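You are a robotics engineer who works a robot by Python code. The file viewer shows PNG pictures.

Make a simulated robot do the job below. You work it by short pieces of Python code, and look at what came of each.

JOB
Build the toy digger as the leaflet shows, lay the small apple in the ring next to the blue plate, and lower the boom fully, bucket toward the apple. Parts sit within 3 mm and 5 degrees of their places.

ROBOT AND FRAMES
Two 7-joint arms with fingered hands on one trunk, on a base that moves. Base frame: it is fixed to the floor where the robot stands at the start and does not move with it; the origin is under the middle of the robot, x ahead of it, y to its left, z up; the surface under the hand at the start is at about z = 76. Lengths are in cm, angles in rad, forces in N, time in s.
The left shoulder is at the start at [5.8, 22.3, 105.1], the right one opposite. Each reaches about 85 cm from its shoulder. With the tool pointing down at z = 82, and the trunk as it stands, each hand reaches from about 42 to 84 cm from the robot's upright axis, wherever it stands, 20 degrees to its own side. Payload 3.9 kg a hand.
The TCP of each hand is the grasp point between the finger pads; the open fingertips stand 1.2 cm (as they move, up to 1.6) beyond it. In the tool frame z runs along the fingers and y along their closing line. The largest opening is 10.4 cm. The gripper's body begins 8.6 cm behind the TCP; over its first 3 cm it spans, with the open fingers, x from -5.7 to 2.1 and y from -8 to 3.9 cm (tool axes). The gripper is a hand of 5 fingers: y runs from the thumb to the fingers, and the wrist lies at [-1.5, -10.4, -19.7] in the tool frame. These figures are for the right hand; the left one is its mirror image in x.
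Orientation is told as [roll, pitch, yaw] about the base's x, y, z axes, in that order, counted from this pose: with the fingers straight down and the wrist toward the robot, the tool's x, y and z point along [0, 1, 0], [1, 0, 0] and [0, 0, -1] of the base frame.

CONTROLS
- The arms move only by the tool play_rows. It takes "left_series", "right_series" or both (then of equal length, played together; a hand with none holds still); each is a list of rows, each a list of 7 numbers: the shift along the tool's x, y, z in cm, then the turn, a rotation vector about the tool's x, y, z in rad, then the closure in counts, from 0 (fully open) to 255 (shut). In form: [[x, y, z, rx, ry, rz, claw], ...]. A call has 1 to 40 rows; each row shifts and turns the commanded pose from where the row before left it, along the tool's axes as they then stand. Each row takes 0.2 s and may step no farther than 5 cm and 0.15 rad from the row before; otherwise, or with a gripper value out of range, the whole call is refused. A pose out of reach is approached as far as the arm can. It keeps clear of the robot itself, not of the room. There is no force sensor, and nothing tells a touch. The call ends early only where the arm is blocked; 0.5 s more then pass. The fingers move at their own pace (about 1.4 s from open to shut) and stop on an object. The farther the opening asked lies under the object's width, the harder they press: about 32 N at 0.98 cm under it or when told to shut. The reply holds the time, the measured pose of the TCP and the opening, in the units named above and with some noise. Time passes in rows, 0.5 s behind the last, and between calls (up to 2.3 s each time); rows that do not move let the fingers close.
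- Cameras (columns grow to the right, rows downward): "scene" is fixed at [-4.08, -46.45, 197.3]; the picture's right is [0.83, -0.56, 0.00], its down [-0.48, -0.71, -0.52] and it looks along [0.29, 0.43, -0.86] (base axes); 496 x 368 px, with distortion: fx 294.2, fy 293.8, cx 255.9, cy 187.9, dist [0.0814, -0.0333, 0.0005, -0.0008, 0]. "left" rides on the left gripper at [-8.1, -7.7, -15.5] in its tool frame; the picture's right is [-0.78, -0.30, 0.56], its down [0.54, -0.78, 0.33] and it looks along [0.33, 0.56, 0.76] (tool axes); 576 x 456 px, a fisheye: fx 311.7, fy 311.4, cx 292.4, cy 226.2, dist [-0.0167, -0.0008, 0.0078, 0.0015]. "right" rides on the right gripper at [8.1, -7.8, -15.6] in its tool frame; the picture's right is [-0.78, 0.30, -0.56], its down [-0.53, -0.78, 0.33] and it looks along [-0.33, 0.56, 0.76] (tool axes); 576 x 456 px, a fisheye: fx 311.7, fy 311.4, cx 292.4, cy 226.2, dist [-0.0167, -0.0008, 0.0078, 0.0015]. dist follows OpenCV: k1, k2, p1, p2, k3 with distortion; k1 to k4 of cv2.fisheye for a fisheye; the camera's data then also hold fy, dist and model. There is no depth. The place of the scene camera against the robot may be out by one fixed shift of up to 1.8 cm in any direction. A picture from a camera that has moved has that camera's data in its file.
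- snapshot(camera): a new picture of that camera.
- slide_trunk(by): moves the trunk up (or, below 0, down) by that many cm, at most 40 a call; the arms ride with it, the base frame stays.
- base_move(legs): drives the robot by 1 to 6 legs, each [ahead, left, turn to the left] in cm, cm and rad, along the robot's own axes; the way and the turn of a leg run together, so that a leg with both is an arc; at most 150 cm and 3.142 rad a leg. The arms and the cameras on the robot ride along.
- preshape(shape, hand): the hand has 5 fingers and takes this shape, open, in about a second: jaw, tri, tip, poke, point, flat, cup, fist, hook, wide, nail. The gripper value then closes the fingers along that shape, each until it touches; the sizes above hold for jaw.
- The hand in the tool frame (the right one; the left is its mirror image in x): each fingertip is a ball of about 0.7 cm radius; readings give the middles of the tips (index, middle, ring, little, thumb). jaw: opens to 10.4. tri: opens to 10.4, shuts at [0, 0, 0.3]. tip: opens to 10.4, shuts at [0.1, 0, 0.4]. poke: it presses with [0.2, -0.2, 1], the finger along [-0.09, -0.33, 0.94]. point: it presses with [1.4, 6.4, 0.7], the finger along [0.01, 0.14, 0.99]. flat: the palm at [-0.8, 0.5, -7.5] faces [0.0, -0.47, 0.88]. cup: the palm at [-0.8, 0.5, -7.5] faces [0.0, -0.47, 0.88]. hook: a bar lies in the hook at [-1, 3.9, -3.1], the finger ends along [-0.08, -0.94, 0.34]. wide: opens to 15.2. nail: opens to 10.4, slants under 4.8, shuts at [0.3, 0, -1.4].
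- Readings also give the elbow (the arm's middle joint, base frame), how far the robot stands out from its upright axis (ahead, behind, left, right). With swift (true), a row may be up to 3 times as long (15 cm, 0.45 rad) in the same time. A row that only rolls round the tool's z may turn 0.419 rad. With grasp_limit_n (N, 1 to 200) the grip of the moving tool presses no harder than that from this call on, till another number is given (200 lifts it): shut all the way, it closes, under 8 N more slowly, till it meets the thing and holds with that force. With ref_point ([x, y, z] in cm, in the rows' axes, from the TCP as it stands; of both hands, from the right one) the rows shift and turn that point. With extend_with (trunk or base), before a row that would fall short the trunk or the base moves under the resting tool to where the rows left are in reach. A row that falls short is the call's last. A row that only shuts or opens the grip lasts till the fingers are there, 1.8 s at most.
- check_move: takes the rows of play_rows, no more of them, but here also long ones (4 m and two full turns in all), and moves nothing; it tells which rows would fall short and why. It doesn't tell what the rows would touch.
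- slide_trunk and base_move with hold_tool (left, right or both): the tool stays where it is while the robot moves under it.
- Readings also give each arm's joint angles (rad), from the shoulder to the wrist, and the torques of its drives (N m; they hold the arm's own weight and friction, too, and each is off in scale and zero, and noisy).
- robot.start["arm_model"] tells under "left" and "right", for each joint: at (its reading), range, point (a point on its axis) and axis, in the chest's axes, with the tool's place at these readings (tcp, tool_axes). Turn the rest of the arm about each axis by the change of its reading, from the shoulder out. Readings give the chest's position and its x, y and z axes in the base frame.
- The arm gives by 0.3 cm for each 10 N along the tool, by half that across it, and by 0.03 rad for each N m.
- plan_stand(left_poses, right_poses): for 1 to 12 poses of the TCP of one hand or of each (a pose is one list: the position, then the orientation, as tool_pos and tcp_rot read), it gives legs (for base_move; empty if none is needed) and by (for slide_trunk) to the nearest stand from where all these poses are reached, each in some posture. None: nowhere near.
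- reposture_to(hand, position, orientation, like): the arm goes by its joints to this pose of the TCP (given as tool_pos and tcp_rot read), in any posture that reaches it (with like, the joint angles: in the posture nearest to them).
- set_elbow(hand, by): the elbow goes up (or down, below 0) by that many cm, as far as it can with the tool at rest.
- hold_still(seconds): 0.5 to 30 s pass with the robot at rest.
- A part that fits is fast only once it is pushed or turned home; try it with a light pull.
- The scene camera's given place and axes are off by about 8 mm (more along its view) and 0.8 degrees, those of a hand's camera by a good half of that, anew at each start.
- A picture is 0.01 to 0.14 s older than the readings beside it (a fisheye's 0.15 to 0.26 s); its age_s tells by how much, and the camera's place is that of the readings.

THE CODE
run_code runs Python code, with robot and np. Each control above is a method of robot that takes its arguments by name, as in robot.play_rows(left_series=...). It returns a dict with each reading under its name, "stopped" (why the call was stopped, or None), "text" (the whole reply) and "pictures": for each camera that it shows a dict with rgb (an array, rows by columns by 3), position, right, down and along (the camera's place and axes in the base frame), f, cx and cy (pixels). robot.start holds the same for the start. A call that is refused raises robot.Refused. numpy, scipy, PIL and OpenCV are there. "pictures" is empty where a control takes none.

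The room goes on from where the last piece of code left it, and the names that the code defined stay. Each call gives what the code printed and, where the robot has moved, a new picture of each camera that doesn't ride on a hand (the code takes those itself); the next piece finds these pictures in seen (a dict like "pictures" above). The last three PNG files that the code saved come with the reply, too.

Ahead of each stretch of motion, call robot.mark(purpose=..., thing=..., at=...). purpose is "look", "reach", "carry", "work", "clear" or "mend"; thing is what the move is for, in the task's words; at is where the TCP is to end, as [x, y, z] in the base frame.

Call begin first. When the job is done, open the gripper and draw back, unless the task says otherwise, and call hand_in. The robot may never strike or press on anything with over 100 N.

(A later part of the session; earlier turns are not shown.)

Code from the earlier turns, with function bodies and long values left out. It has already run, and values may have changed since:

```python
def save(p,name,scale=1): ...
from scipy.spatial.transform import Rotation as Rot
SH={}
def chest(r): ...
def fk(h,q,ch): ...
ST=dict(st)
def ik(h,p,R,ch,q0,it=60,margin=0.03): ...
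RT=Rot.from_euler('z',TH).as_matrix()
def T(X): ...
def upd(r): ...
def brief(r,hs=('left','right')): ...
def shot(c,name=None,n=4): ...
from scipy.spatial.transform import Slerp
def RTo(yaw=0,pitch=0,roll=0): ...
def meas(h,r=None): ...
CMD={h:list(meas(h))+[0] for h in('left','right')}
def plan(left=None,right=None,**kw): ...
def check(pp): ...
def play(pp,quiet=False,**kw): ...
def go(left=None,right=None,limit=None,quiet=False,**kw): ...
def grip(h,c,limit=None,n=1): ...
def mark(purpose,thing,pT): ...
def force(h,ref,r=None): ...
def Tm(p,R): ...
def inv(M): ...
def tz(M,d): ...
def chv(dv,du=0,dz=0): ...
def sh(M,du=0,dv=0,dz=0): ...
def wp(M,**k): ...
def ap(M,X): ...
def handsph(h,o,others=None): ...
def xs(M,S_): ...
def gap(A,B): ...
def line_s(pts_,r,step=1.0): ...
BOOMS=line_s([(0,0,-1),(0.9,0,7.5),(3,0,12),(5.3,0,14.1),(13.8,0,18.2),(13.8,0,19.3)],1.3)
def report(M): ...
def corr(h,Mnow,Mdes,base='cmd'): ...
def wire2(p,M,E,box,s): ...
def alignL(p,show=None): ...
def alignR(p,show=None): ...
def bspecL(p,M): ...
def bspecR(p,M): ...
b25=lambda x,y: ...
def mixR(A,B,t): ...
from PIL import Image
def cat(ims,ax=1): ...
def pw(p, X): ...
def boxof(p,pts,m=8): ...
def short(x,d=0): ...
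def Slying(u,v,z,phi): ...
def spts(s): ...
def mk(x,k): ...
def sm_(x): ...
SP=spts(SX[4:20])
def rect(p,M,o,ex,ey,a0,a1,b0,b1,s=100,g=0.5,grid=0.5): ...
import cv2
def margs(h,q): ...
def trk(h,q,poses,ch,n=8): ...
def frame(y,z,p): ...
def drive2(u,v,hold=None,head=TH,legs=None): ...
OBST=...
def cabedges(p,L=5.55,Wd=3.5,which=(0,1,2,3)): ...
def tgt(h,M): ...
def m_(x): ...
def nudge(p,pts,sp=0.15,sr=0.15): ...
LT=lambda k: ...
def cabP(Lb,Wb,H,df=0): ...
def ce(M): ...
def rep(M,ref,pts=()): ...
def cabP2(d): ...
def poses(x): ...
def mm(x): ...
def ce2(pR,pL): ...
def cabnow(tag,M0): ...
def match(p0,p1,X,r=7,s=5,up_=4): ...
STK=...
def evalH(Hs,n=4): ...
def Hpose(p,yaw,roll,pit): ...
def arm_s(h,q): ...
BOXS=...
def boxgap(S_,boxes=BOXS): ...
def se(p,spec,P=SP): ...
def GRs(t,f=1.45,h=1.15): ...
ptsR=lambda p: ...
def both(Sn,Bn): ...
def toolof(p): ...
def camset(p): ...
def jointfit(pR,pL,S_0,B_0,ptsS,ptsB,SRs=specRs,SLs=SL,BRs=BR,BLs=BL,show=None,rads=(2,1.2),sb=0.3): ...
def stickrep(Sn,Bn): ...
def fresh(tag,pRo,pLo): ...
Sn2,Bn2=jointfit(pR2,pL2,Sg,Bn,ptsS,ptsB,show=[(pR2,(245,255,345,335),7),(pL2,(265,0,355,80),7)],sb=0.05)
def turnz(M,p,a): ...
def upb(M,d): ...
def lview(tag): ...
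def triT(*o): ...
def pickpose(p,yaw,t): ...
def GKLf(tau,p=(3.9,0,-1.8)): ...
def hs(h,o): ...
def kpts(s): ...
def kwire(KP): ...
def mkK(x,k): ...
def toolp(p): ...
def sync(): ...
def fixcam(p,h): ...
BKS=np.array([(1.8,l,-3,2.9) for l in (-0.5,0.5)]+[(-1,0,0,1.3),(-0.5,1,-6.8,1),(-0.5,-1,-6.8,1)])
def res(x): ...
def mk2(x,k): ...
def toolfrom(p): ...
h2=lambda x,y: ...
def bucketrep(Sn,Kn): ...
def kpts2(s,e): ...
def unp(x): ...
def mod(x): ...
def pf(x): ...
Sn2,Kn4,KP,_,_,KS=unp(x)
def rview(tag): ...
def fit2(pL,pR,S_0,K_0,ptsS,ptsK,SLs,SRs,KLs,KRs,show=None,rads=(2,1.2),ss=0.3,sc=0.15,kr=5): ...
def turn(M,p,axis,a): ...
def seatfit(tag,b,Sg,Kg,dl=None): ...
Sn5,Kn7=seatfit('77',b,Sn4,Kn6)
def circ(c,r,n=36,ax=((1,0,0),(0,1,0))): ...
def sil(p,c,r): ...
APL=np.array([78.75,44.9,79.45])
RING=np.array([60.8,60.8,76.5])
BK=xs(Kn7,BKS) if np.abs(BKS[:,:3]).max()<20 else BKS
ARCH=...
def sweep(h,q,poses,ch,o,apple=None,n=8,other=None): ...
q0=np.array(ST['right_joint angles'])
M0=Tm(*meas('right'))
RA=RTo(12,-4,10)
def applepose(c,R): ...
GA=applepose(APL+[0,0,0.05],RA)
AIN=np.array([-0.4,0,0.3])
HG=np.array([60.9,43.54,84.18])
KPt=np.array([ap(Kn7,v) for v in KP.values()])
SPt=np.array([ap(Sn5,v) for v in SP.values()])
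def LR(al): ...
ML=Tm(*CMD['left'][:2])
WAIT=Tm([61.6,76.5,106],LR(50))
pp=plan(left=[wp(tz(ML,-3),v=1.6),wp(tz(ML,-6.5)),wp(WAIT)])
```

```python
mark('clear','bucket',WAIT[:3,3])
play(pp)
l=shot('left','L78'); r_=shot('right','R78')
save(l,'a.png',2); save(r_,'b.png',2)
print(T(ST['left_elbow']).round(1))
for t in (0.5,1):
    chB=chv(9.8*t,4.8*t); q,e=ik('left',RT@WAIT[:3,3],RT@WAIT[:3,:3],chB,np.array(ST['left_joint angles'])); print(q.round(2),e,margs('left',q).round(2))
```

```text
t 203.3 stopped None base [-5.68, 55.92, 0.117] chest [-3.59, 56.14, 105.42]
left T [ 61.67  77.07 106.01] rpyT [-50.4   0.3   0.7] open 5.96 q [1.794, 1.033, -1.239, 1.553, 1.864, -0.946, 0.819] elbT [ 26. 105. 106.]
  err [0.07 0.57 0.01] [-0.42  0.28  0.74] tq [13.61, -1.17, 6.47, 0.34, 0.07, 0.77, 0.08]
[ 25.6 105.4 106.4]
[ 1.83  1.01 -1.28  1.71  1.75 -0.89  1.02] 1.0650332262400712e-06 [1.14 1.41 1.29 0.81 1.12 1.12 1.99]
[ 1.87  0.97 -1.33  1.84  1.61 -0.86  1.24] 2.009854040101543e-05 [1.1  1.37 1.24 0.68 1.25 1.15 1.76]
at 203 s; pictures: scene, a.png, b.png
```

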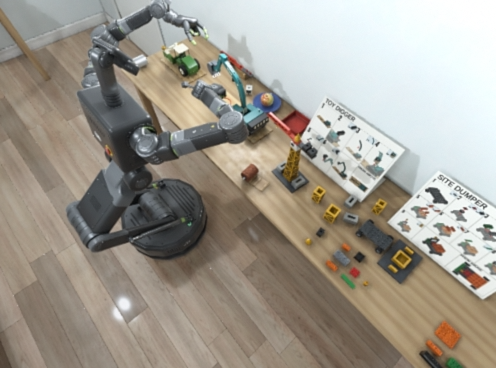

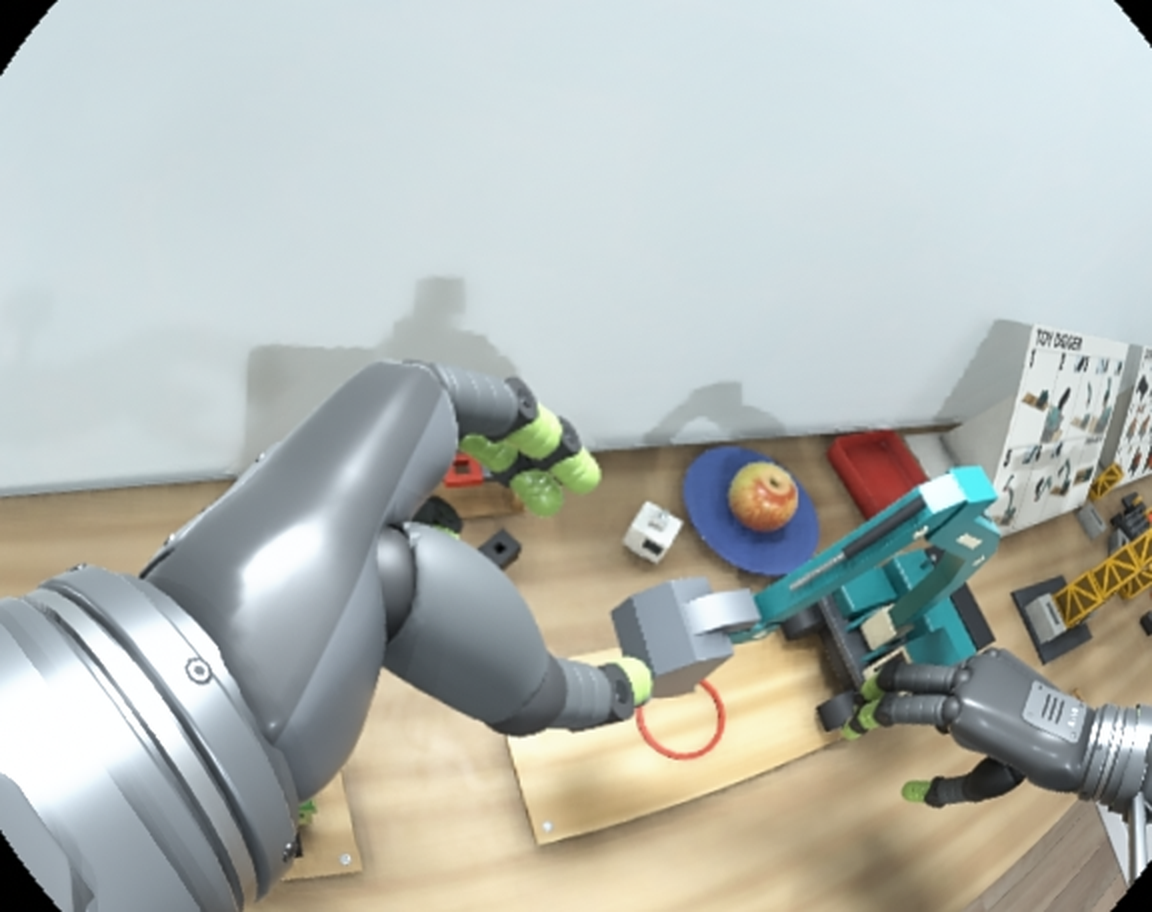

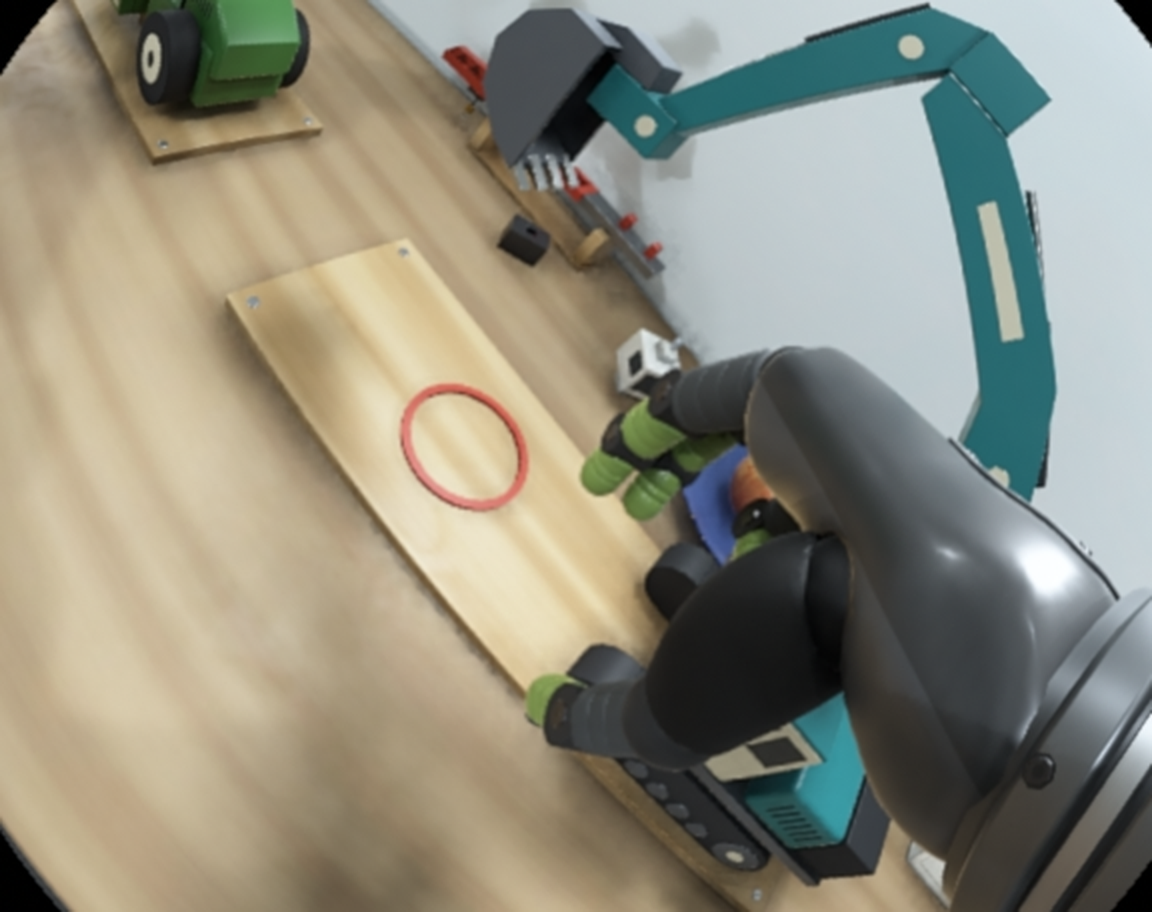

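```python
mark('reach','small apple',GA[:3,3])
drive2(6.0,66.0,hold='both')
upd(robot.preshape(shape='jaw',hand='right')); CMD['right'][2]=0
brief(ST); print(ST['right_fingertips'],ST['right_shape'])
for h in CMD: print(h,(meas(h)[0]-CMD[h][0]).round(2))
M0=Tm(*meas('right')); q0=np.array(ST['right_joint angles'])
way=[Tm([49.3,44,93],mixR(M0[:3,:3],RA,.6)),Tm([53,37.5,95],RA),Tm([68,38.5,94],RA),tz(GA,-8),GA]
q=sweep('right',q0,[M0]+way,chest(ST),9.3)
```

```text
t 206.2 stopped None base [-2.21, 66.1, 0.123] chest [0.07, 66.45, 105.44]
left T [ 61.53  76.98 105.9 ] rpyT [-50.4   0.3   0.4] open 5.96 q [1.862, 0.972, -1.314, 1.845, 1.609, -0.864, 1.257] elbT [ 32. 114. 108.]
right T [51.24 53.12 89.27] rpyT [ 0.4 -9.1 25. ] open 5.89 q [2.056, 0.998, -1.822, 2.365, -2.168, 1.019, -1.984] elbT [ 31.  17. 110.]
base T [ 5.86 65.88  0.  ] 0.047380880109125285 None
t 207.1 stopped None base [-2.21, 66.08, 0.123] chest [0.07, 66.46, 105.44]
left T [ 61.56  77.02 105.87] rpyT [-50.4   0.3   0.4] open 5.96 q [1.862, 0.972, -1.314, 1.843, 1.609, -0.864, 1.255] elbT [ 32. 114. 108.]
right T [51.25 53.15 89.26] rpyT [ 0.4 -9.1 25. ] open 9.73 q [2.056, 0.997, -1.822, 2.363, -2.166, 1.019, -1.984] elbT [ 31.  17. 110.]
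[[0.68, 5.78, 0.22], [-1.11, 5.78, 0.37], [-2.69, 5.25, 0.18], [-4.35, 4.81, -1.54], [0.03, -5.93, 0.15]] jaw
left [ 0.1   0.62 -0.02]
right [-0.34  0.43 -0.26]
[49.3 44.  93. ] q [ 2.19  1.33 -1.79  2.36 -1.82  1.03 -2.27] m 0.14 e 0.000 elb [ 21.  12. 108.] wr [ 38.  37. 111.] {'arch': 1.8, 'box': 3.22, 'obst': 14.4, 'a_arch': 17.0, 'a_obst': 16.2, 'wall': 30.0}
[53.  37.5 95. ] q [ 2.21  1.39 -1.78  2.12 -1.62  1.05 -2.51] m 0.18 e 0.000 elb [ 19.  12. 108.] wr [ 43.  30. 113.] {'arch': 2.8, 'box': 4.39, 'obst': 6.6, 'a_arch': 21.7, 'a_obst': 11.5, 'wall': 27.8}
[68.  38.5 94. ] q [ 2.07  0.99 -1.8   1.56 -1.51  0.9  -2.71] m 0.29 e 0.000 elb [ 31.  17. 110.] wr [ 58.  31. 112.] {'arch': 2.7, 'box': 5.48, 'obst': 5.9, 'a_arch': 14.8, 'a_obst': 4.6, 'wall': 12.8}
[78.4 43.8 87.7] q [ 1.87  0.63 -1.77  1.07 -1.43  0.77 -2.87] m 0.13 e 0.000 elb [ 40.  26. 108.] wr [ 68.  37. 106.] {'arch': 3.8, 'box': 3.57, 'obst': 6.4, 'a_arch': 8.0, 'a_obst': 3.2, 'wall': 2.4}
[78.7 45.2 79.9] q [ 1.74  0.58 -1.81  1.04 -1.48  0.63 -2.84] m 0.14 e 0.000 elb [ 41.  27. 104.] wr [68. 38. 98.] {'arch': 2.7, 'box': 5.08, 'obst': 12.5, 'a_arch': 3.9, 'a_obst': 3.6, 'wall': 2.2}
at 207 s; pictures: scene
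```

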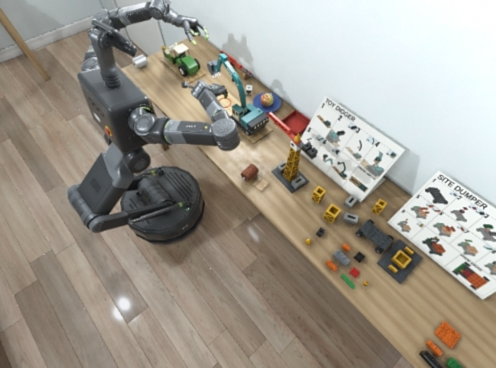

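```python
mark('reach','small apple',GA[:3,3])
pp=plan(right=[wp(tgt('right',Tm([49.0,44,93],mixR(M0[:3,:3],RA,.6))),c=25),wp(tgt('right',Tm([52.5,37.2,95],RA))),wp(tgt('right',Tm([70,39,93.5],RA)))])
off=CMD['right'][0]-meas('right')[0]
for p_,R_,c_ in pp['right']:
    S_=xs(Tm(p_-off,R_),handsph('right',9.6,None)); print((p_-off).round(1),c_,gap(S_,ARCH),boxgap(S_),gap(S_,OBST))
r=check(pp)
```

```text
[51.  52.2 89.7] 25 (3.9, 14, 14) 4.86 (21.7, 32, 68)
[50.4 49.6 90.7] 25 (2.1, 14, 13) 3.63 (19.6, 29, 68)
[49.7 46.  92.2] 25 (2.6, 10, 12) 3.52 (16.3, 29, 68)
[50.  42.5 93.4] 25 (3.2, 5, 9) 4.54 (12.6, 28, 68)
[51.7 39.3 94.4] 25 (3.0, 0, 9) 5.4 (8.9, 28, 68)
[54.5 37.7 94.7] 25 (2.8, 0, 9) 6.12 (6.5, 29, 68)
[58.2 37.8 94.5] 25 (3.2, 0, 9) 6.18 (6.0, 29, 68)
[62.1 38.2 94.2] 25 (5.6, 0, 9) 5.42 (6.3, 32, 68)
[66.1 38.6 93.8] 25 (4.4, 16, 7) 5.35 (5.9, 32, 68)
[68.9 38.9 93.6] 25 (4.6, 16, 7) 6.11 (6.3, 32, 68)
[70.  39.  93.5] 25 (5.0, 16, 7) 6.02 (6.6, 32, 68)
[11] every row is in reach
right fingertips at the last pose, as now bent (base frame): [[70.0, 50.0, 93.4], [70.5, 48.5, 93.0], [70.6, 46.8, 92.9], [70.7, 44.9, 94.2], [59.1, 45.6, 92.7]]
at 207 s; pictures: scene
```

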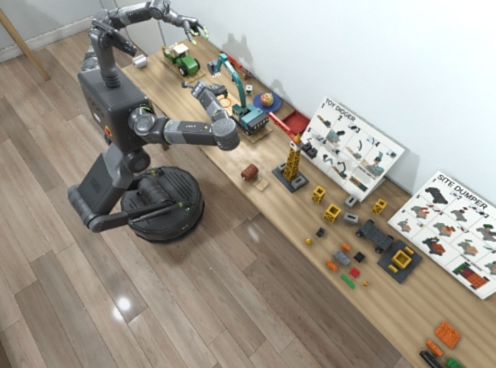

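```python
play(pp)
l=shot('left','L79'); r_=shot('right','R79')
def drawc(p,edges,col=(255,0,255),s=2):
    im=cv2.resize(p['rgb'],None,fx=s,fy=s,interpolation=cv2.INTER_CUBIC)
    for a,b in edges:
        A=(pw(p,a)+.5)*s-.5;B=(pw(p,b)+.5)*s-.5
        cv2.line(im,tuple(int(round(x*16)) for x in A),tuple(int(round(x*16)) for x in B),col,1,cv2.LINE_AA,4)
    return im
Image.fromarray(drawc(l,sil(l,APL,3.5)+circ(RING,4.05))).save('a.png')
Image.fromarray(drawc(r_,sil(r_,APL,3.5)+circ(RING,4.05))).save('b.png')
```

```text
t 210.4 stopped None base [-2.21, 66.09, 0.123] chest [0.03, 66.45, 105.57]
right T [69.94 39.16 93.33] rpyT [10.3 -3.3 12.3] open 9.48 q [2.021, 0.932, -1.775, 1.466, -1.489, 0.89, -2.749] elbT [ 32.  19. 110.]
  err [-0.39  0.59 -0.43] [0.1  0.77 0.27] tq [15.12, -3.35, 6.94, -0.8, -0.15, -0.77, -0.05]
at 210 s; pictures: scene, a.png, b.png
```

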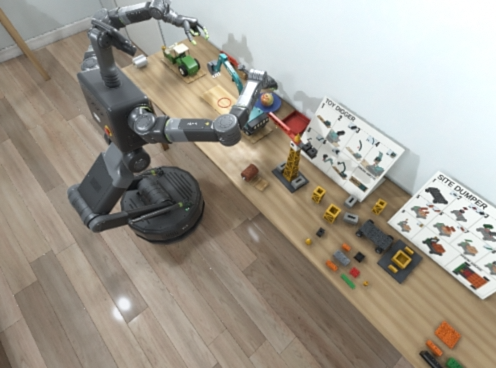

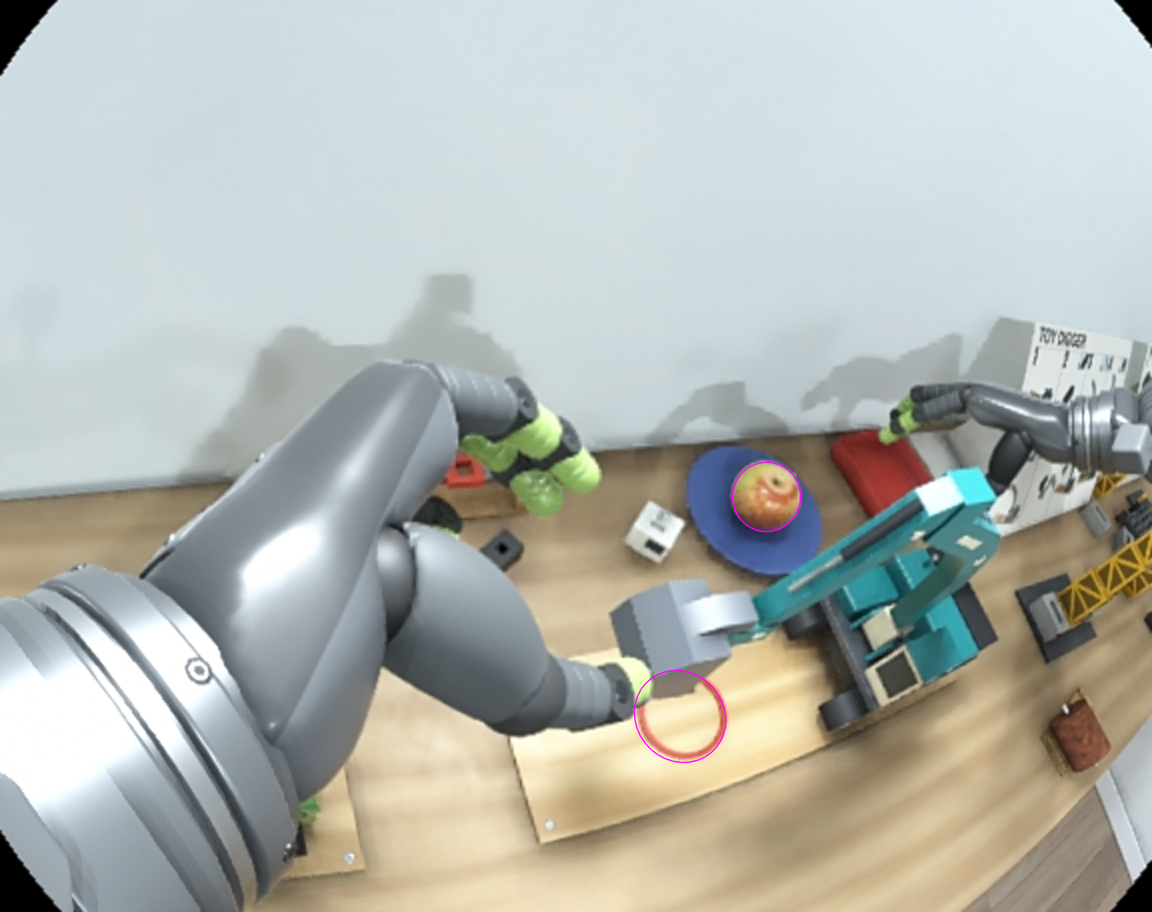

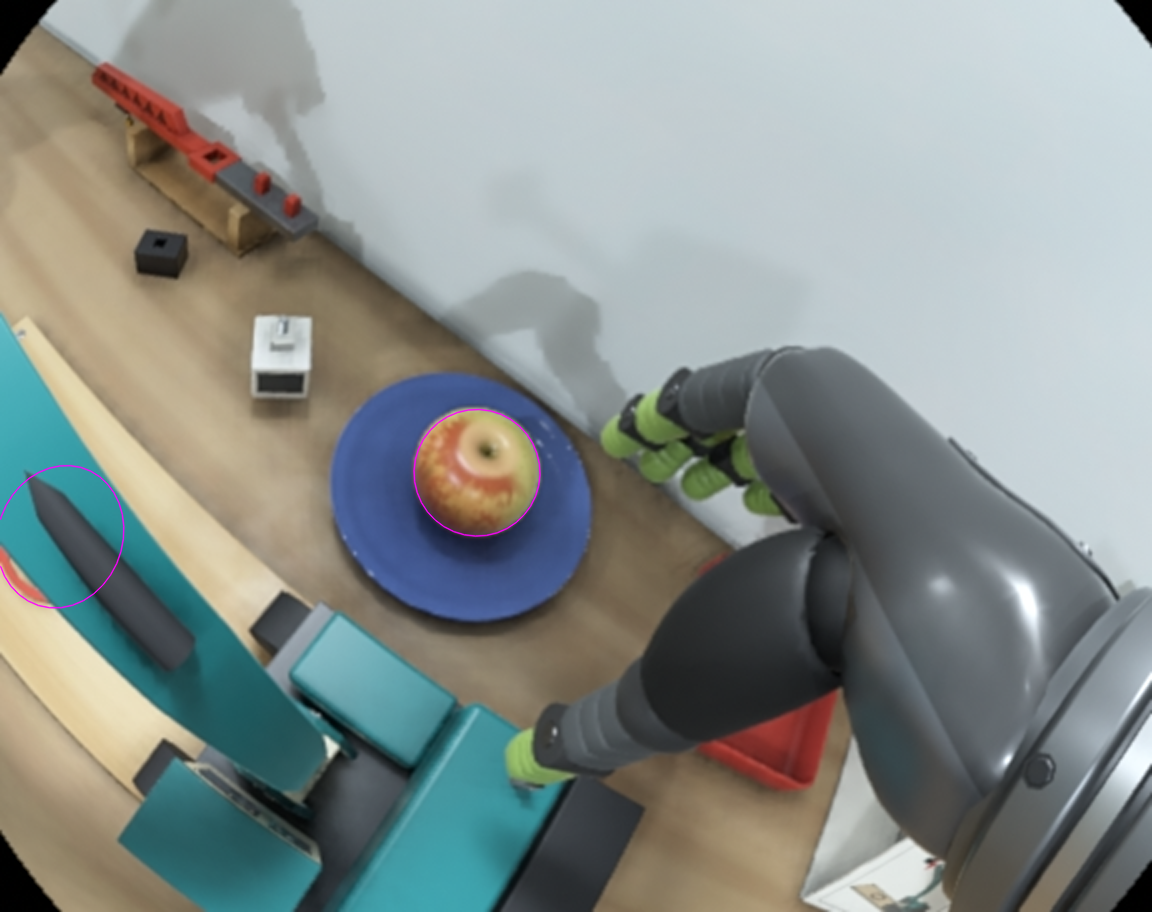

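```python
pp=plan(right=[wp(tgt('right',Tm([77,42.5,89.5],RA)),c=36),wp(tgt('right',tz(GA,-5.5))),wp(tgt('right',GA),v=2.2)])
off=CMD['right'][0]-meas('right')[0]; AS_=np.array([[*APL,3.5]])
for p_,R_,c_ in pp['right']:
    S_=xs(Tm(p_-off,R_),handsph('right',9.0,None)); print((p_-off).round(1),c_,gap(S_,ARCH),boxgap(S_),gap(S_,AS_),round(88.7-(S_[:,0]+S_[:,3]).max(),1),(S_[:,2]-S_[:,3]).min().round(1))
r=check(pp)
```

```text
[70.8 39.6 92.9] 36 (5.0, 16, 6) 5.4 (10.0, 0, 0) 10.1 91.3
[73.1 40.7 91.6] 36 (5.8, 33, 20) 4.27 (8.2, 0, 0) 7.8 90.0
[76.  42.1 89.6] 36 (4.2, 33, 20) 4.39 (6.2, 0, 0) 5.0 88.0
[77.8 43.5 86.9] 36 (3.2, 33, 20) 5.7 (4.3, 0, 0) 3.1 85.3
[78.4 44.4 84.2] 36 (2.7, 33, 20) 5.57 (2.5, 4, 0) 2.5 82.6
[78.6 44.8 82. ] 36 (2.8, 33, 19) 5.51 (1.3, 16, 0) 2.3 80.4
[78.6 45.1 80.4] 36 (3.2, 33, 18) 5.47 (0.9, 16, 0) 2.3 78.9
[78.7 45.2 79.9] 36 (3.4, 33, 17) 5.22 (0.9, 16, 0) 2.3 78.3
[8] every row is in reach
right fingertips at the last pose, as now bent (base frame): [[77.3, 57.0, 79.7], [77.8, 55.5, 79.4], [78.4, 53.9, 79.5], [78.6, 52.0, 80.7], [67.2, 52.9, 79.0]]
at 210 s; pictures: scene
```

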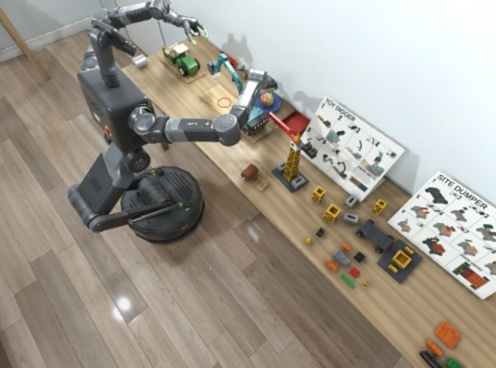

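```python
play(pp)
l=shot('left','L80'); r_=shot('right','R80')
Image.fromarray(drawc(l,sil(l,APL,3.5),s=4)[700:1300,1250:2304]).save('a.png')
Image.fromarray(drawc(r_,sil(r_,APL,3.5))).save('b.png')
Mr=Tm(*meas('right')); print('apple in tool',ap(inv(Mr),APL).round(2)); print(ST['right_fingertips'])
REF=dict(ST)
```

```text
t 212.4 stopped None base [-2.21, 66.09, 0.123] chest [0.27, 66.56, 105.11]
right T [78.58 45.46 79.66] rpyT [10.3 -3.2 12.3] open 8.97 q [1.749, 0.592, -1.808, 1.051, -1.473, 0.646, -2.838] elbT [ 40.  27. 104.]
  err [-0.47  0.83 -0.63] [0.07 0.88 0.27] tq [18.15, -1.19, 5.54, -1.11, -0.07, -0.81, -0.09]
apple in tool [-0.62  0.04  0.1 ]
[[0.67, 5.15, 0.34], [-1.15, 5.23, 0.39], [-2.74, 5.27, -0.01], [-4.34, 5.21, -1.77], [-0.04, -5.24, 0.36]]
at 212 s; pictures: scene, a.png, b.png
```

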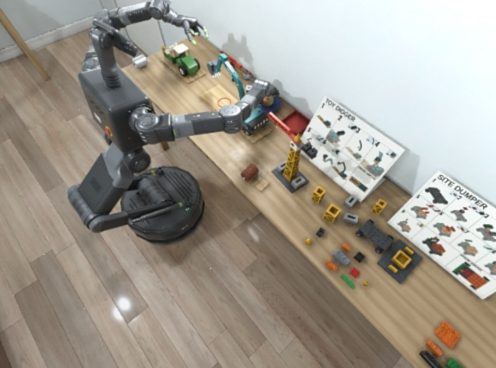

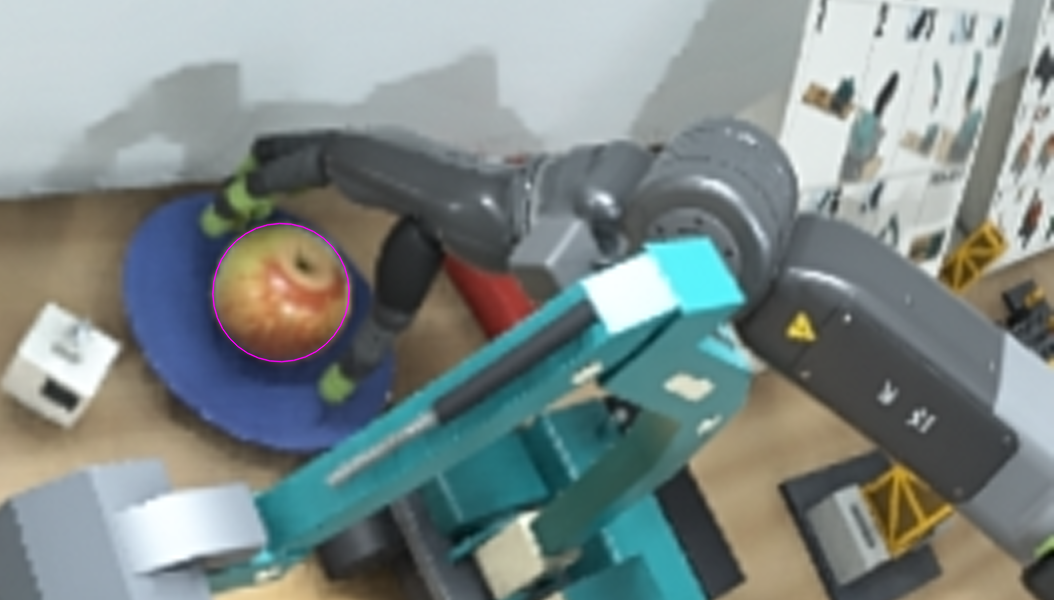

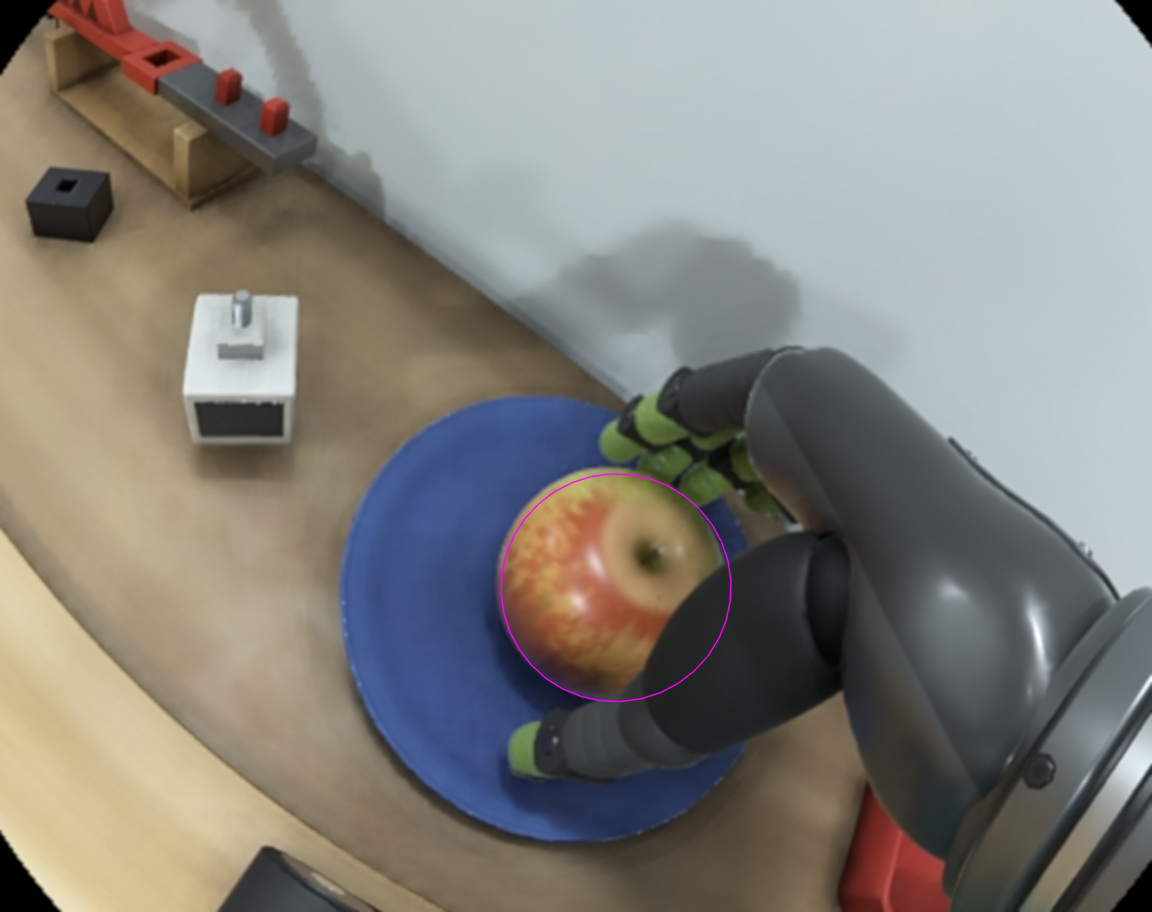

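```python
grip('right',255,limit=12)
print(ST['right_fingertips'],ST['right_opening'])
l=shot('left','L81'); r_=shot('right','R81')
Image.fromarray(drawc(l,sil(l,APL,3.5),s=4)[700:1300,1250:2304]).save('a.png')
Image.fromarray(drawc(r_,sil(r_,APL,3.5))).save('b.png')
force('right',REF)
```

```text
t 214.4 stopped None base [-2.21, 66.09, 0.123] chest [0.31, 66.56, 105.11]
right T [78.62 45.46 79.64] rpyT [10.3 -3.2 12.3] open 6.08 q [1.749, 0.592, -1.808, 1.049, -1.471, 0.646, -2.84] elbT [ 40.  27. 104.]
  err [-0.43  0.82 -0.65] [0.07 0.88 0.27] tq [18.41, -1.03, 6.04, -1.04, -0.05, -0.78, -0.06]
[[0.58, 3.76, 0.43], [-1.11, 3.9, 0.41], [-2.68, 3.57, 0.0], [-4.29, 3.56, -1.19], [-0.03, -3.87, 0.32]] 6.08
F(table) [ 1.1  0.1 -1. ] M [0.04 0.07 0.09] at(tool) [-6.1  2.3 -4.5]
at 214 s; pictures: scene, a.png, b.png
```

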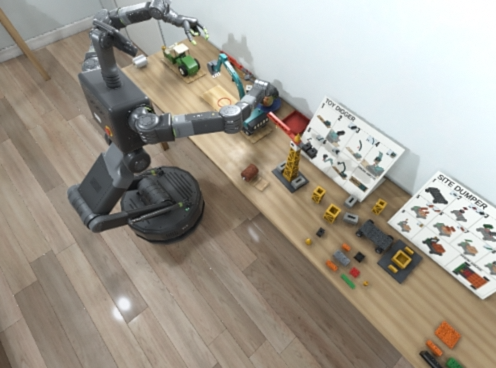

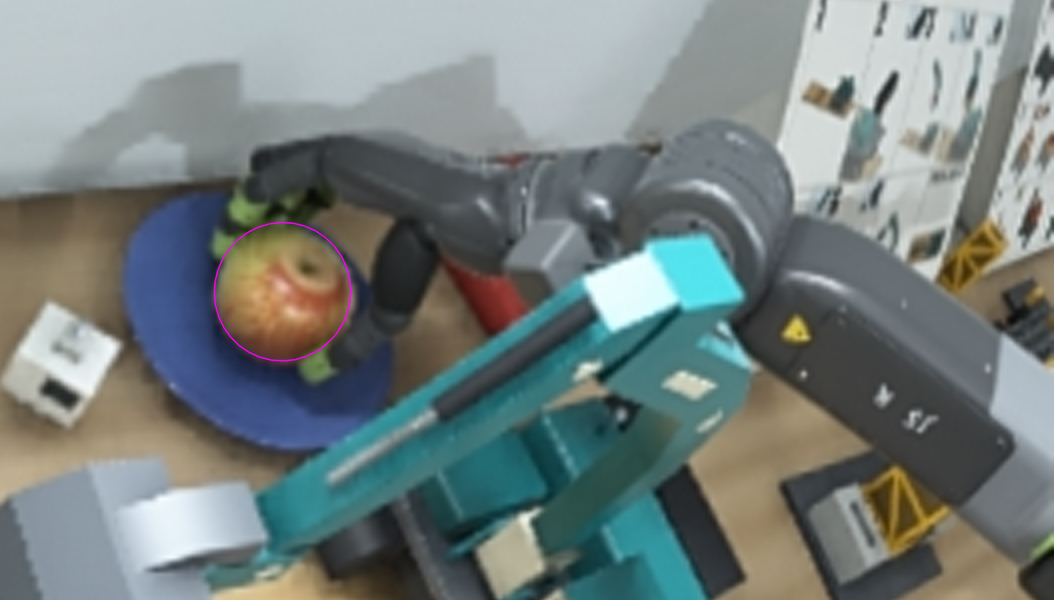

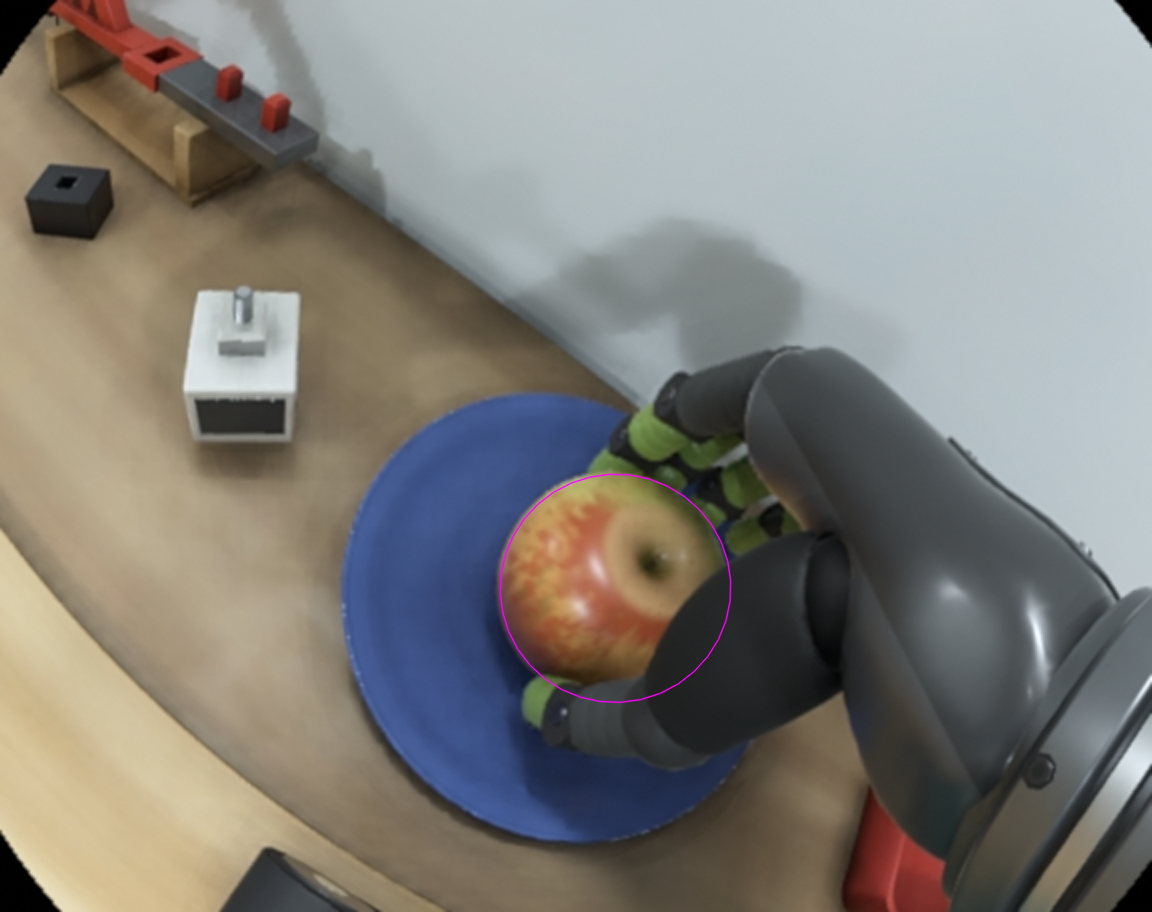

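```python
MG=Tm(*meas('right')); AIN=ap(inv(MG),APL)+[0.15,0,0]; print(AIN)
PL=Tm(np.array([60.8,60.8,79.7])-MG[:3,:3]@AIN,MG[:3,:3])
mark('carry','small apple',PL[:3,3])
MC=Tm(*CMD['right'][:2])
go(right=[wp(sh(MC,0,-0.2,2.0),v=1.5),wp(sh(MC,-0.3,-1.4,7.5),v=3)])
print(ST['right_fingertips'],ST['right_opening'])
l=shot('left','L82'); r_=shot('right','R82')
A2=ap(Tm(*meas('right')),AIN)
Image.fromarray(drawc(l,sil(l,A2,3.5),s=4)[600:1200,1250:2304]).save('a.png')
Image.fromarray(drawc(r_,sil(r_,A2,3.5))).save('b.png')
```

```text
[-0.4484443   0.00215807  0.08521774]
t 216.0 stopped None base [-2.21, 66.09, 0.123] chest [0.31, 66.55, 105.11]
right T [78.31 43.81 87.17] rpyT [10.3 -3.2 12.3] open 6.05 q [1.862, 0.635, -1.758, 1.075, -1.435, 0.791, -2.869] elbT [ 39.  26. 107.]
  err [-0.43  0.58 -0.62] [0.07 0.88 0.27] tq [19.55, -1.01, 6.59, -0.84, 0.01, -0.84, -0.09]
[[0.58, 3.76, 0.43], [-1.11, 3.9, 0.41], [-2.68, 3.57, 0.0], [-4.29, 3.56, -1.19], [-0.05, -3.76, 0.27]] 6.05
at 216 s; pictures: scene, a.png, b.png
```

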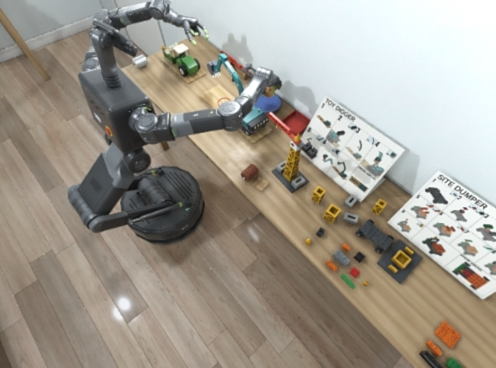

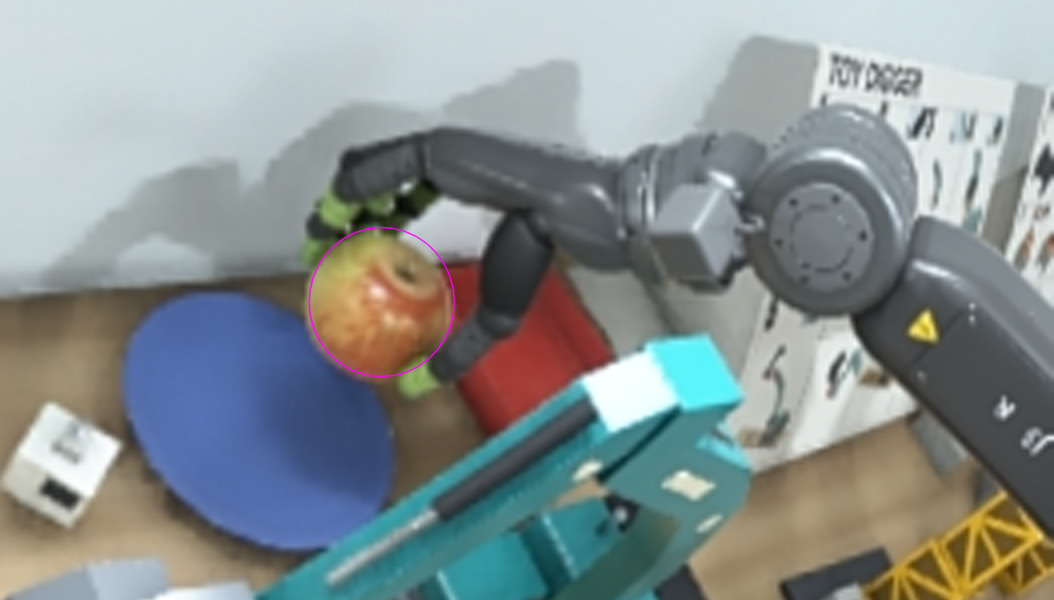

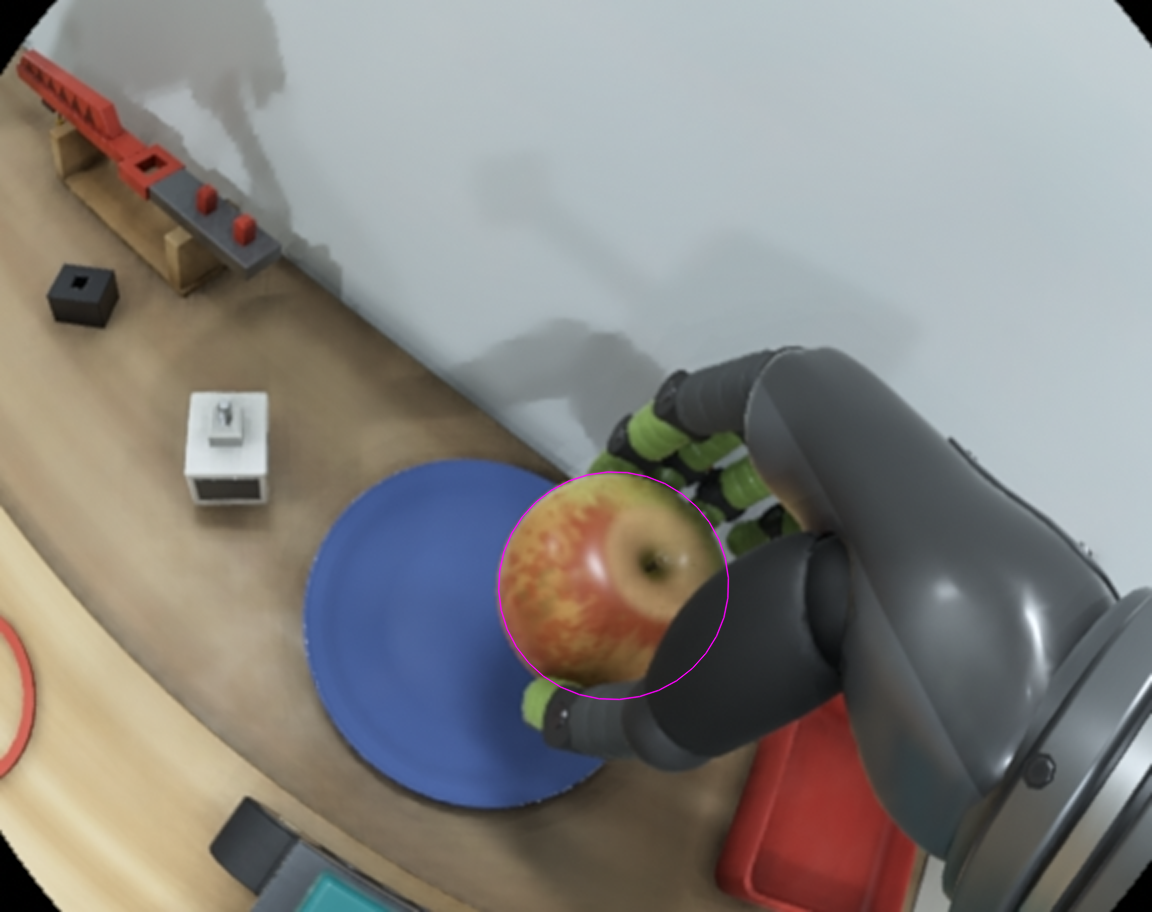

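```python
RC=CMD['right'][1].copy(); RM=meas('right')[1]; off=CMD['right'][0]-meas('right')[0]
def cw(p,**k): return wp(Tm(np.array(p)+off,RC),**k)
HOV=PL[:3,3]+[0,0,2.0]
pts_=[[72,39,93.5],[54,37,95],[50,42.5,94.5],[50,53,89],[54,60,84],HOV]
pp=plan(right=[cw(x) for x in pts_],v=3.4)
q=np.array(ST['right_joint angles'])
for p_,R_,c_ in pp['right']:
    M=Tm(p_-off,RM); S_=xs(M,handsph('right',6.2,None)); a=np.array([[*ap(M,AIN),3.6]])
    q,e=ik('right',RT@M[:3,3],RT@RM,chest(ST),q); P=T(fk('right',q,chest(ST))[2]); AS=np.vstack([line_s([P[3],P[5]],4.5,3),line_s([P[1],P[3]],5.5,3),[[*P[3],6.5]]])
    print(M[:3,3].round(1),c_,'hand',gap(S_,ARCH)[0],boxgap(S_),gap(S_,OBST)[0],'apple',gap(a,ARCH)[0],boxgap(a,BOXS[:3]),'arm',gap(AS,ARCH)[0],gap(AS,OBST)[0],'m',margs('right',q).min().round(2))
r=check(pp)
```

```text
[77.7 43.4 87.7] 255 hand 4.0 6.87 11.9 apple 12.0 8.04 arm 8.3 3.2 m 0.14
[76.2 42.2 89.3] 255 hand 4.4 5.71 10.4 apple 10.6 6.63 arm 9.6 3.0 m 0.16
[74.1 40.6 91.3] 255 hand 5.9 5.14 8.7 apple 8.9 5.44 arm 11.5 3.0 m 0.18
[71.7 39.4 93. ] 255 hand 6.6 5.73 7.3 apple 7.1 4.84 arm 13.3 3.4 m 0.21
[68.8 38.6 93.8] 255 hand 5.2 6.46 6.3 apple 5.0 4.33 arm 14.5 4.1 m 0.27
[65.5 38.3 94. ] 255 hand 4.5 6.09 5.9 apple 2.9 4.38 arm 15.6 5.1 m 0.33
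[62.2 37.9 94.3] 255 hand 4.7 5.68 6.2 apple 1.9 4.15 arm 17.2 6.3 m 0.38
[58.8 37.5 94.6] 255 hand 3.3 6.1 5.8 apple 2.5 3.55 arm 19.1 7.8 m 0.42
[55.6 37.5 94.8] 255 hand 3.5 6.07 5.9 apple 4.0 3.77 arm 21.0 9.5 m 0.45
[53.  38.7 94.8] 255 hand 3.8 5.83 7.7 apple 5.0 3.48 arm 21.9 11.9 m 0.38
[51.1 41.2 94.5] 255 hand 3.5 5.24 10.6 apple 5.5 3.54 arm 21.8 14.4 m 0.28
[50.2 44.  93.6] 255 hand 3.3 4.36 13.6 apple 5.9 3.35 arm 20.9 16.1 m 0.21
[50.  47.  92.2] 255 hand 2.8 2.99 16.4 apple 6.3 2.45 arm 19.3 16.7 m 0.18
[50.  49.9 90.6] 255 hand 2.7 2.18 19.2 apple 7.4 2.59 arm 17.8 16.6 m 0.16
[50.4 52.8 89. ] 255 hand 4.1 2.71 21.5 apple 8.7 3.99 arm 16.4 15.7 m 0.16
[51.4 55.4 87.3] 255 hand 5.8 4.93 23.1 apple 9.9 4.93 arm 14.7 13.5 m 0.21
[52.8 57.8 85.5] 255 hand 6.7 6.02 24.7 apple 9.0 5.76 arm 12.8 10.9 m 0.27
[54.8 59.7 84. ] 255 hand 5.0 6.25 25.7 apple 7.3 6.99 arm 10.7 9.1 m 0.36
[57.6 60.6 82.9] 255 hand 4.4 4.86 25.9 apple 6.3 7.84 arm 8.1 8.1 m 0.48
[59.8 61.1 82.1] 255 hand 3.9 4.13 25.9 apple 6.2 8.24 arm 6.0 7.6 m 0.57
[60.7 61.2 81.9] 255 hand 3.7 3.86 25.9 apple 6.3 8.4 arm 5.2 7.5 m 0.61
[21] every row is in reach
right fingertips at the last pose, as now bent (base frame): [[55.9, 70.1, 82.1], [56.7, 68.6, 81.8], [56.9, 66.9, 81.9], [57.4, 65.2, 82.7], [49.1, 67.1, 81.6]]
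at 216 s; pictures: scene
```

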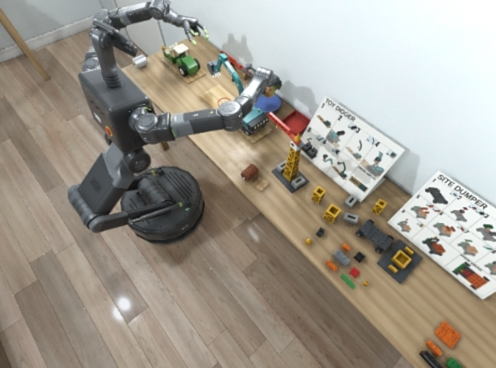

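```python
pts_=[[72,38.3,93.5],[54,36.4,95],[49.7,42.5,94.5],[49.7,53,89.3],[54,60,84],HOV]
pp=plan(right=[cw(x) for x in pts_],v=3.4)
play(pp)
print(ST['right_fingertips'],ST['right_opening'])
l=shot('left','L83'); r_=shot('right','R83')
A2=ap(Tm(*meas('right')),AIN); print(A2)
Image.fromarray(drawc(l,sil(l,A2,3.5)+circ(RING,4.05),s=4)[1000:1700,900:2000]).save('a.png')
Image.fromarray(drawc(r_,sil(r_,A2,3.5)+circ(RING,4.05))).save('b.png')
REF=dict(ST)
```

```text
t 220.9 stopped None base [-2.21, 66.09, 0.123] chest [0.04, 66.44, 105.27]
right T [60.43 61.33 82.18] rpyT [10.3 -3.2 12.3] open 6.01 q [1.869, 0.614, -1.855, 1.911, -2.211, 0.93, -1.721] elbT [ 40.  26. 108.]
  err [-0.71  0.69 -0.31] [0.07 0.88 0.27] tq [15.52, -0.65, 7.22, -0.29, -0.82, -0.23, -0.08]
[[0.58, 3.76, 0.43], [-1.11, 3.9, 0.41], [-2.8, 3.38, -0.05], [-4.29, 3.56, -1.19], [-0.06, -3.89, 0.35]] 6.01
[60.52635703 60.91917334 82.01666646]
at 221 s; pictures: scene, a.png, b.png
```

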